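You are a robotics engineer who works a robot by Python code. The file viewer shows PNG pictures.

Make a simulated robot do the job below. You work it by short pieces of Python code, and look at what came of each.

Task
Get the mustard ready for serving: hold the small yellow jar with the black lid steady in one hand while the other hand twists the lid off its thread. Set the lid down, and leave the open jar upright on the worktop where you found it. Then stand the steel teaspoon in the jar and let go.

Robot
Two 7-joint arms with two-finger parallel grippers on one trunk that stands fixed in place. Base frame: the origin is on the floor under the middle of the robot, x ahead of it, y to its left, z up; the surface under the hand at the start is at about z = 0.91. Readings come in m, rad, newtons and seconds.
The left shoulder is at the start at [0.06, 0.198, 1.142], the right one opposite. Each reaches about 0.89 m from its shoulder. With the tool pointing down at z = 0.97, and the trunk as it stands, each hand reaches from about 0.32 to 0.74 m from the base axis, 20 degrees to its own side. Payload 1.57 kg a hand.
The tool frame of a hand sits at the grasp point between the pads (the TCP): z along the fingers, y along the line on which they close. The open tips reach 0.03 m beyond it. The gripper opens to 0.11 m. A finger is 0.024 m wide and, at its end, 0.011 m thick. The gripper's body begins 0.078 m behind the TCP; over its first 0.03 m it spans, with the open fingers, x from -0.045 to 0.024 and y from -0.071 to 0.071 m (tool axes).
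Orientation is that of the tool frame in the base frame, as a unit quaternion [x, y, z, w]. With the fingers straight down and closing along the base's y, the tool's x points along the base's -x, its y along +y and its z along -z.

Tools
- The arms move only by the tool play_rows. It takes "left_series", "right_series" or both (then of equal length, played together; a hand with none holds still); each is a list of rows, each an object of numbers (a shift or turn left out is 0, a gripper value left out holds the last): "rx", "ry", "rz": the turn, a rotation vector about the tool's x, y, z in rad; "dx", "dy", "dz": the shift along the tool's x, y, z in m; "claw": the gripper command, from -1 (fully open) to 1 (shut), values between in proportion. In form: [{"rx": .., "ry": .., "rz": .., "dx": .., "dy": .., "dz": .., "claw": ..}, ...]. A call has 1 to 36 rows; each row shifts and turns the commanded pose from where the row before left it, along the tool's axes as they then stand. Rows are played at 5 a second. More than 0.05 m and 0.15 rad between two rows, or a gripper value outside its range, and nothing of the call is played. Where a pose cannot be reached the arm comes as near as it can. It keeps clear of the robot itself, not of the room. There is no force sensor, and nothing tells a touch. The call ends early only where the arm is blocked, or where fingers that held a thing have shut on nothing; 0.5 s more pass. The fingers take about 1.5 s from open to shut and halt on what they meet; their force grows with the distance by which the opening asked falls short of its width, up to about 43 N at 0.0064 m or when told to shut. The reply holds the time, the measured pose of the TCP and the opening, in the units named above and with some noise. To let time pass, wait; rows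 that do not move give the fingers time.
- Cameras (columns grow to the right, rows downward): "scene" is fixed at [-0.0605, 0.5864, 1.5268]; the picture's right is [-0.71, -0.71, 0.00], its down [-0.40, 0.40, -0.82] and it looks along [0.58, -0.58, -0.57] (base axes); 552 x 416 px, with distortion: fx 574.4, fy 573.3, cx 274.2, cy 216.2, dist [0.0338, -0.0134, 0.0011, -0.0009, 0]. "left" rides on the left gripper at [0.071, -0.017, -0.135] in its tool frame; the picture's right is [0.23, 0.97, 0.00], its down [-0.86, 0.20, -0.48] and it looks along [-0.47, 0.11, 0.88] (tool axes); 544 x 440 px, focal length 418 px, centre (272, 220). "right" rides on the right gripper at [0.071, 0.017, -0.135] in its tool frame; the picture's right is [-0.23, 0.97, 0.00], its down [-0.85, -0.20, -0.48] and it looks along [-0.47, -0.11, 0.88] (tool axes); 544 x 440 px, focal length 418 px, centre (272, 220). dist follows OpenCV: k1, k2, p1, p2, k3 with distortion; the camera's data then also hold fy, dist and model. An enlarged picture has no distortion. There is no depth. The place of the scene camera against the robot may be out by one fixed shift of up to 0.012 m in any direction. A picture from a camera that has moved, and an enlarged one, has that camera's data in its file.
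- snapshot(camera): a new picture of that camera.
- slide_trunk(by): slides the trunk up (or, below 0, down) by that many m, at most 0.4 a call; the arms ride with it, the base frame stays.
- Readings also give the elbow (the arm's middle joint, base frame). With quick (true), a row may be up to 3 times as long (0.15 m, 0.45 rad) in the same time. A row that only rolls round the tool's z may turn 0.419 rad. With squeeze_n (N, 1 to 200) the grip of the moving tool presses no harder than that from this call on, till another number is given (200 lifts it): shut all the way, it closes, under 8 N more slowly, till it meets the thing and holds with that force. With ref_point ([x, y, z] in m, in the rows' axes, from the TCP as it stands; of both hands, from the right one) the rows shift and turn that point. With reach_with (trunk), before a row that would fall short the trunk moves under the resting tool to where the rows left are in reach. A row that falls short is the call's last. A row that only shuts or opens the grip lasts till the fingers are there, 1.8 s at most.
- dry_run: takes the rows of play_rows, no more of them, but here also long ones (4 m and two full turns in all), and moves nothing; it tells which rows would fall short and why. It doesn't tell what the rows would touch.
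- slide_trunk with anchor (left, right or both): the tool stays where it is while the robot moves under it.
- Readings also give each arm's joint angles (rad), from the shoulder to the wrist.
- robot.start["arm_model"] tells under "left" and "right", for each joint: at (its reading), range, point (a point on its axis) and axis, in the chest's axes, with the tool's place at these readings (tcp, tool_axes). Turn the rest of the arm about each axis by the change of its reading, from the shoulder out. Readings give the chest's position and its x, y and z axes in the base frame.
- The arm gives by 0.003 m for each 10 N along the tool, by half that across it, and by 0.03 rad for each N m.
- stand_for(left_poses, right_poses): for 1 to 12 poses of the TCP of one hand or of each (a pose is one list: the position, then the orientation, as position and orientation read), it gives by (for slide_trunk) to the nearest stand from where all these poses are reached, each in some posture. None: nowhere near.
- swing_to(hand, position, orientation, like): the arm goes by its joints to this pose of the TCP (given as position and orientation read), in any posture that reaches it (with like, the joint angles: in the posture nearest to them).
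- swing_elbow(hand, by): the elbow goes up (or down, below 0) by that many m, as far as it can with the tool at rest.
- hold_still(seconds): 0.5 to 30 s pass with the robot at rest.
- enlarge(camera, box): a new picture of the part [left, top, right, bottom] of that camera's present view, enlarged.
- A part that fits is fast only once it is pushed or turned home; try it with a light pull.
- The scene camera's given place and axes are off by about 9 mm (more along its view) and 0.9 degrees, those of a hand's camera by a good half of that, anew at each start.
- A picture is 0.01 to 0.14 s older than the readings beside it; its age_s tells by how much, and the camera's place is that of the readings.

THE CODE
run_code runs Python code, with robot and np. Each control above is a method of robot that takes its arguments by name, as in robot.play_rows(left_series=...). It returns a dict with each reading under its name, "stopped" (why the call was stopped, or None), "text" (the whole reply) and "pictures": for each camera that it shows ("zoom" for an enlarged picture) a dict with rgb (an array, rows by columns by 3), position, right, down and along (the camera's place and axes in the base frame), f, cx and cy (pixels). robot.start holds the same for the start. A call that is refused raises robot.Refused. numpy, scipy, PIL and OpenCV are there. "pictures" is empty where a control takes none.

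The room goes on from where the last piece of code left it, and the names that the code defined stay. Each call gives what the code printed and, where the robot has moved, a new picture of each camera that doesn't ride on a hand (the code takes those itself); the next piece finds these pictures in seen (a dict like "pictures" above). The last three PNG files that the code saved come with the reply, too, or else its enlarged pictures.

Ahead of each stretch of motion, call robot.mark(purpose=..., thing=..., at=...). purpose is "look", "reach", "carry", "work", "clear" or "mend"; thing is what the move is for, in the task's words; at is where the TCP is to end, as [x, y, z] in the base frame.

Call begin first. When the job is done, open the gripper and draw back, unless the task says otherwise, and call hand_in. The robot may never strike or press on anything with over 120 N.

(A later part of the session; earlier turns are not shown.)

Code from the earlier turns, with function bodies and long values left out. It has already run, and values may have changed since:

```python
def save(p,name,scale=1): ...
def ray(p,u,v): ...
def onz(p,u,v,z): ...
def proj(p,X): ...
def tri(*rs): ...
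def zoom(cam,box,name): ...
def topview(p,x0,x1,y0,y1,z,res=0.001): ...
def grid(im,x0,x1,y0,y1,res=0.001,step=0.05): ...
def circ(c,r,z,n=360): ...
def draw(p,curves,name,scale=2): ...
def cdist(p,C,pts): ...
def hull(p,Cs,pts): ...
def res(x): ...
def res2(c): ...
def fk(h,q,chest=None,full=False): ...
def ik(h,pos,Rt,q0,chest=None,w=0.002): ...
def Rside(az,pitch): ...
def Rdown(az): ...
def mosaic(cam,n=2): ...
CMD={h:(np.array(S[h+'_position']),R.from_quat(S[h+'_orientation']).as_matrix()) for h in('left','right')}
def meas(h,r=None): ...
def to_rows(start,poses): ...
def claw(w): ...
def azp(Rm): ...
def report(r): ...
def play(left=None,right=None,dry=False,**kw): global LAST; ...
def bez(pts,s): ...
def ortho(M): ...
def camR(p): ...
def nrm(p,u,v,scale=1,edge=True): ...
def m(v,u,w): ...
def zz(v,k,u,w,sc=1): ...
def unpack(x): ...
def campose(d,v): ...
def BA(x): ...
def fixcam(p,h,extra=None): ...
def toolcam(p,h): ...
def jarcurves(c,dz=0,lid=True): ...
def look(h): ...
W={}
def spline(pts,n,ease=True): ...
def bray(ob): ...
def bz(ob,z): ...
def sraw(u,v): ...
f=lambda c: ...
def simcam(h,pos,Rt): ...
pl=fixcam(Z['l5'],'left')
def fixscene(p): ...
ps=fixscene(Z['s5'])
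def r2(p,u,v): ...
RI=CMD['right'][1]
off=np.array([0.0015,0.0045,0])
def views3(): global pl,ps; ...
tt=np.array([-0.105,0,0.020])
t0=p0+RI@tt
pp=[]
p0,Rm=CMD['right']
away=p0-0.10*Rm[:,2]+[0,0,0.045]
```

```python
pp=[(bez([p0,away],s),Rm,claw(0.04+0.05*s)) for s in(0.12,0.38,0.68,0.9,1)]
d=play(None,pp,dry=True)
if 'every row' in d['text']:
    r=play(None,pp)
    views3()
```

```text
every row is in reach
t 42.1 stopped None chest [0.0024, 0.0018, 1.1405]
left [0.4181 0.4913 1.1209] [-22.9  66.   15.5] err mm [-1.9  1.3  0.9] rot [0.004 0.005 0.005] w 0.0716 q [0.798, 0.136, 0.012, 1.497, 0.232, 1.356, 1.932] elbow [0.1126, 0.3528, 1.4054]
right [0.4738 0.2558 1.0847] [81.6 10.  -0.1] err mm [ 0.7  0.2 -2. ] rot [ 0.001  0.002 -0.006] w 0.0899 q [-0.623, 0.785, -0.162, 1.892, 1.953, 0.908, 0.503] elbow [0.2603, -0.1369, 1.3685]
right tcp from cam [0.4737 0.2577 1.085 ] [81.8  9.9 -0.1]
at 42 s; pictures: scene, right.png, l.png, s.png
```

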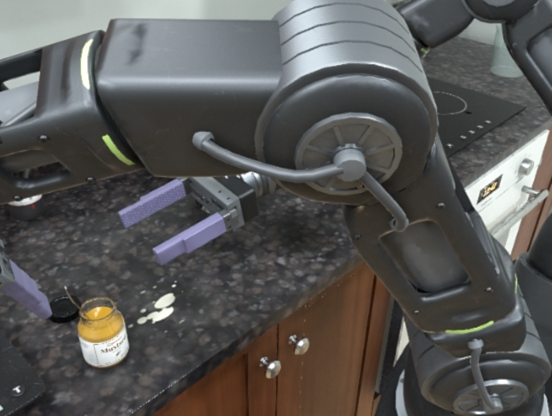

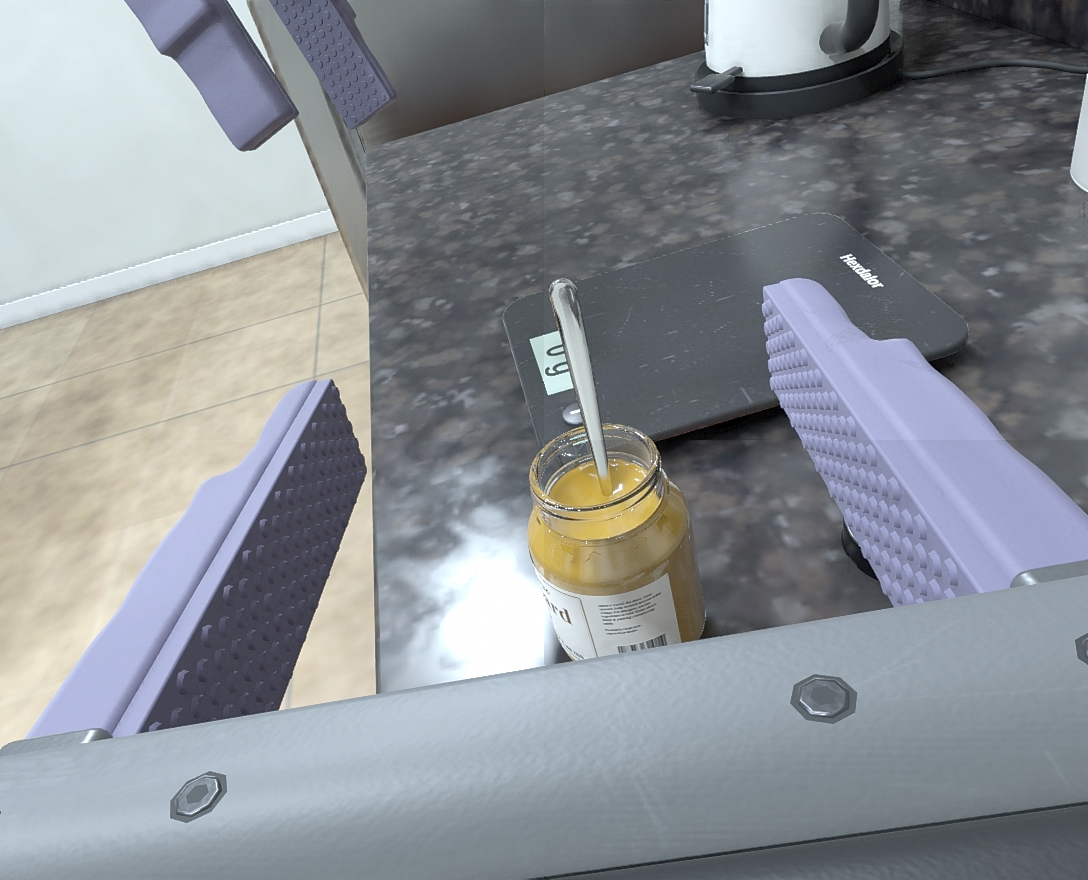

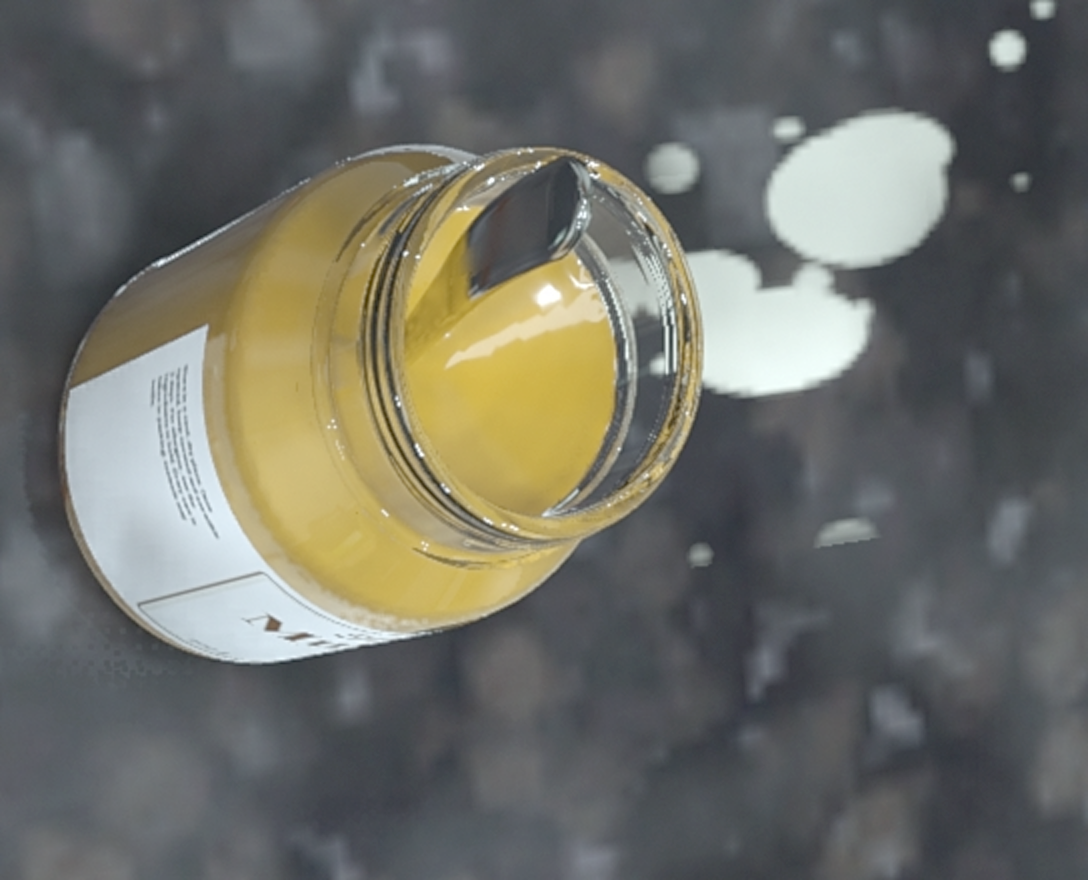

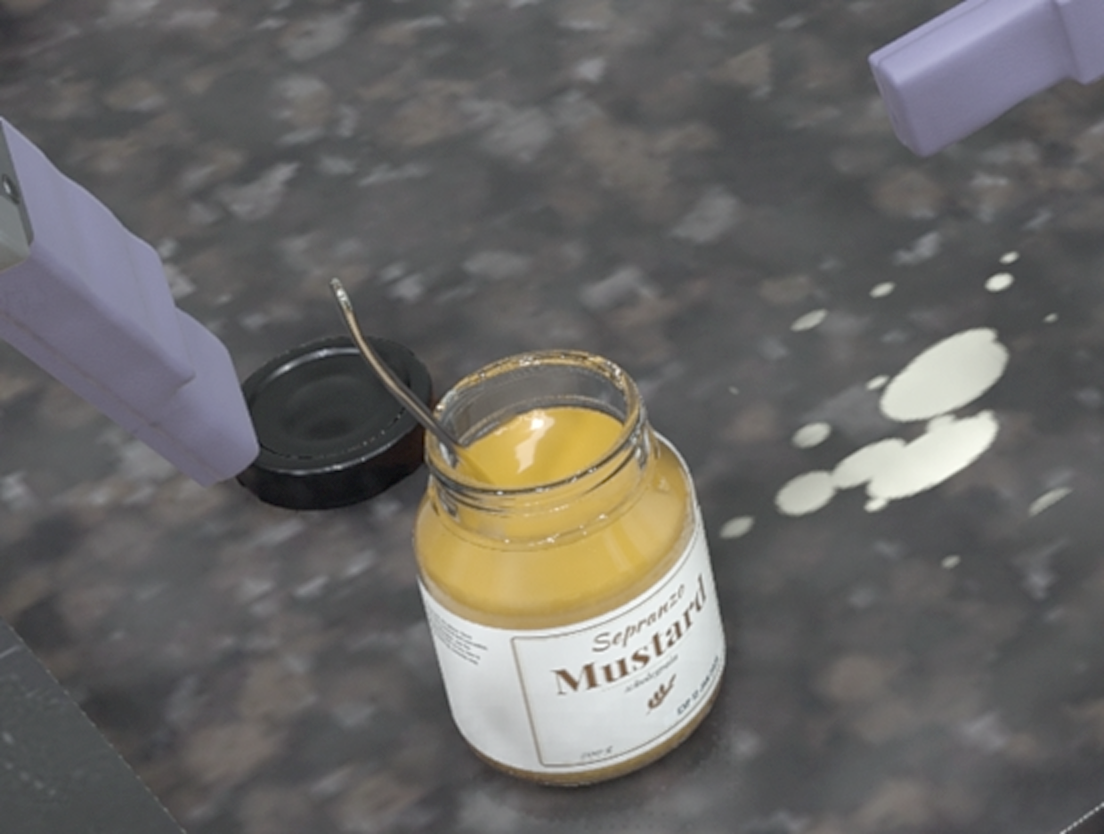

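Request:
hand_in()

```text
Handed in.
```

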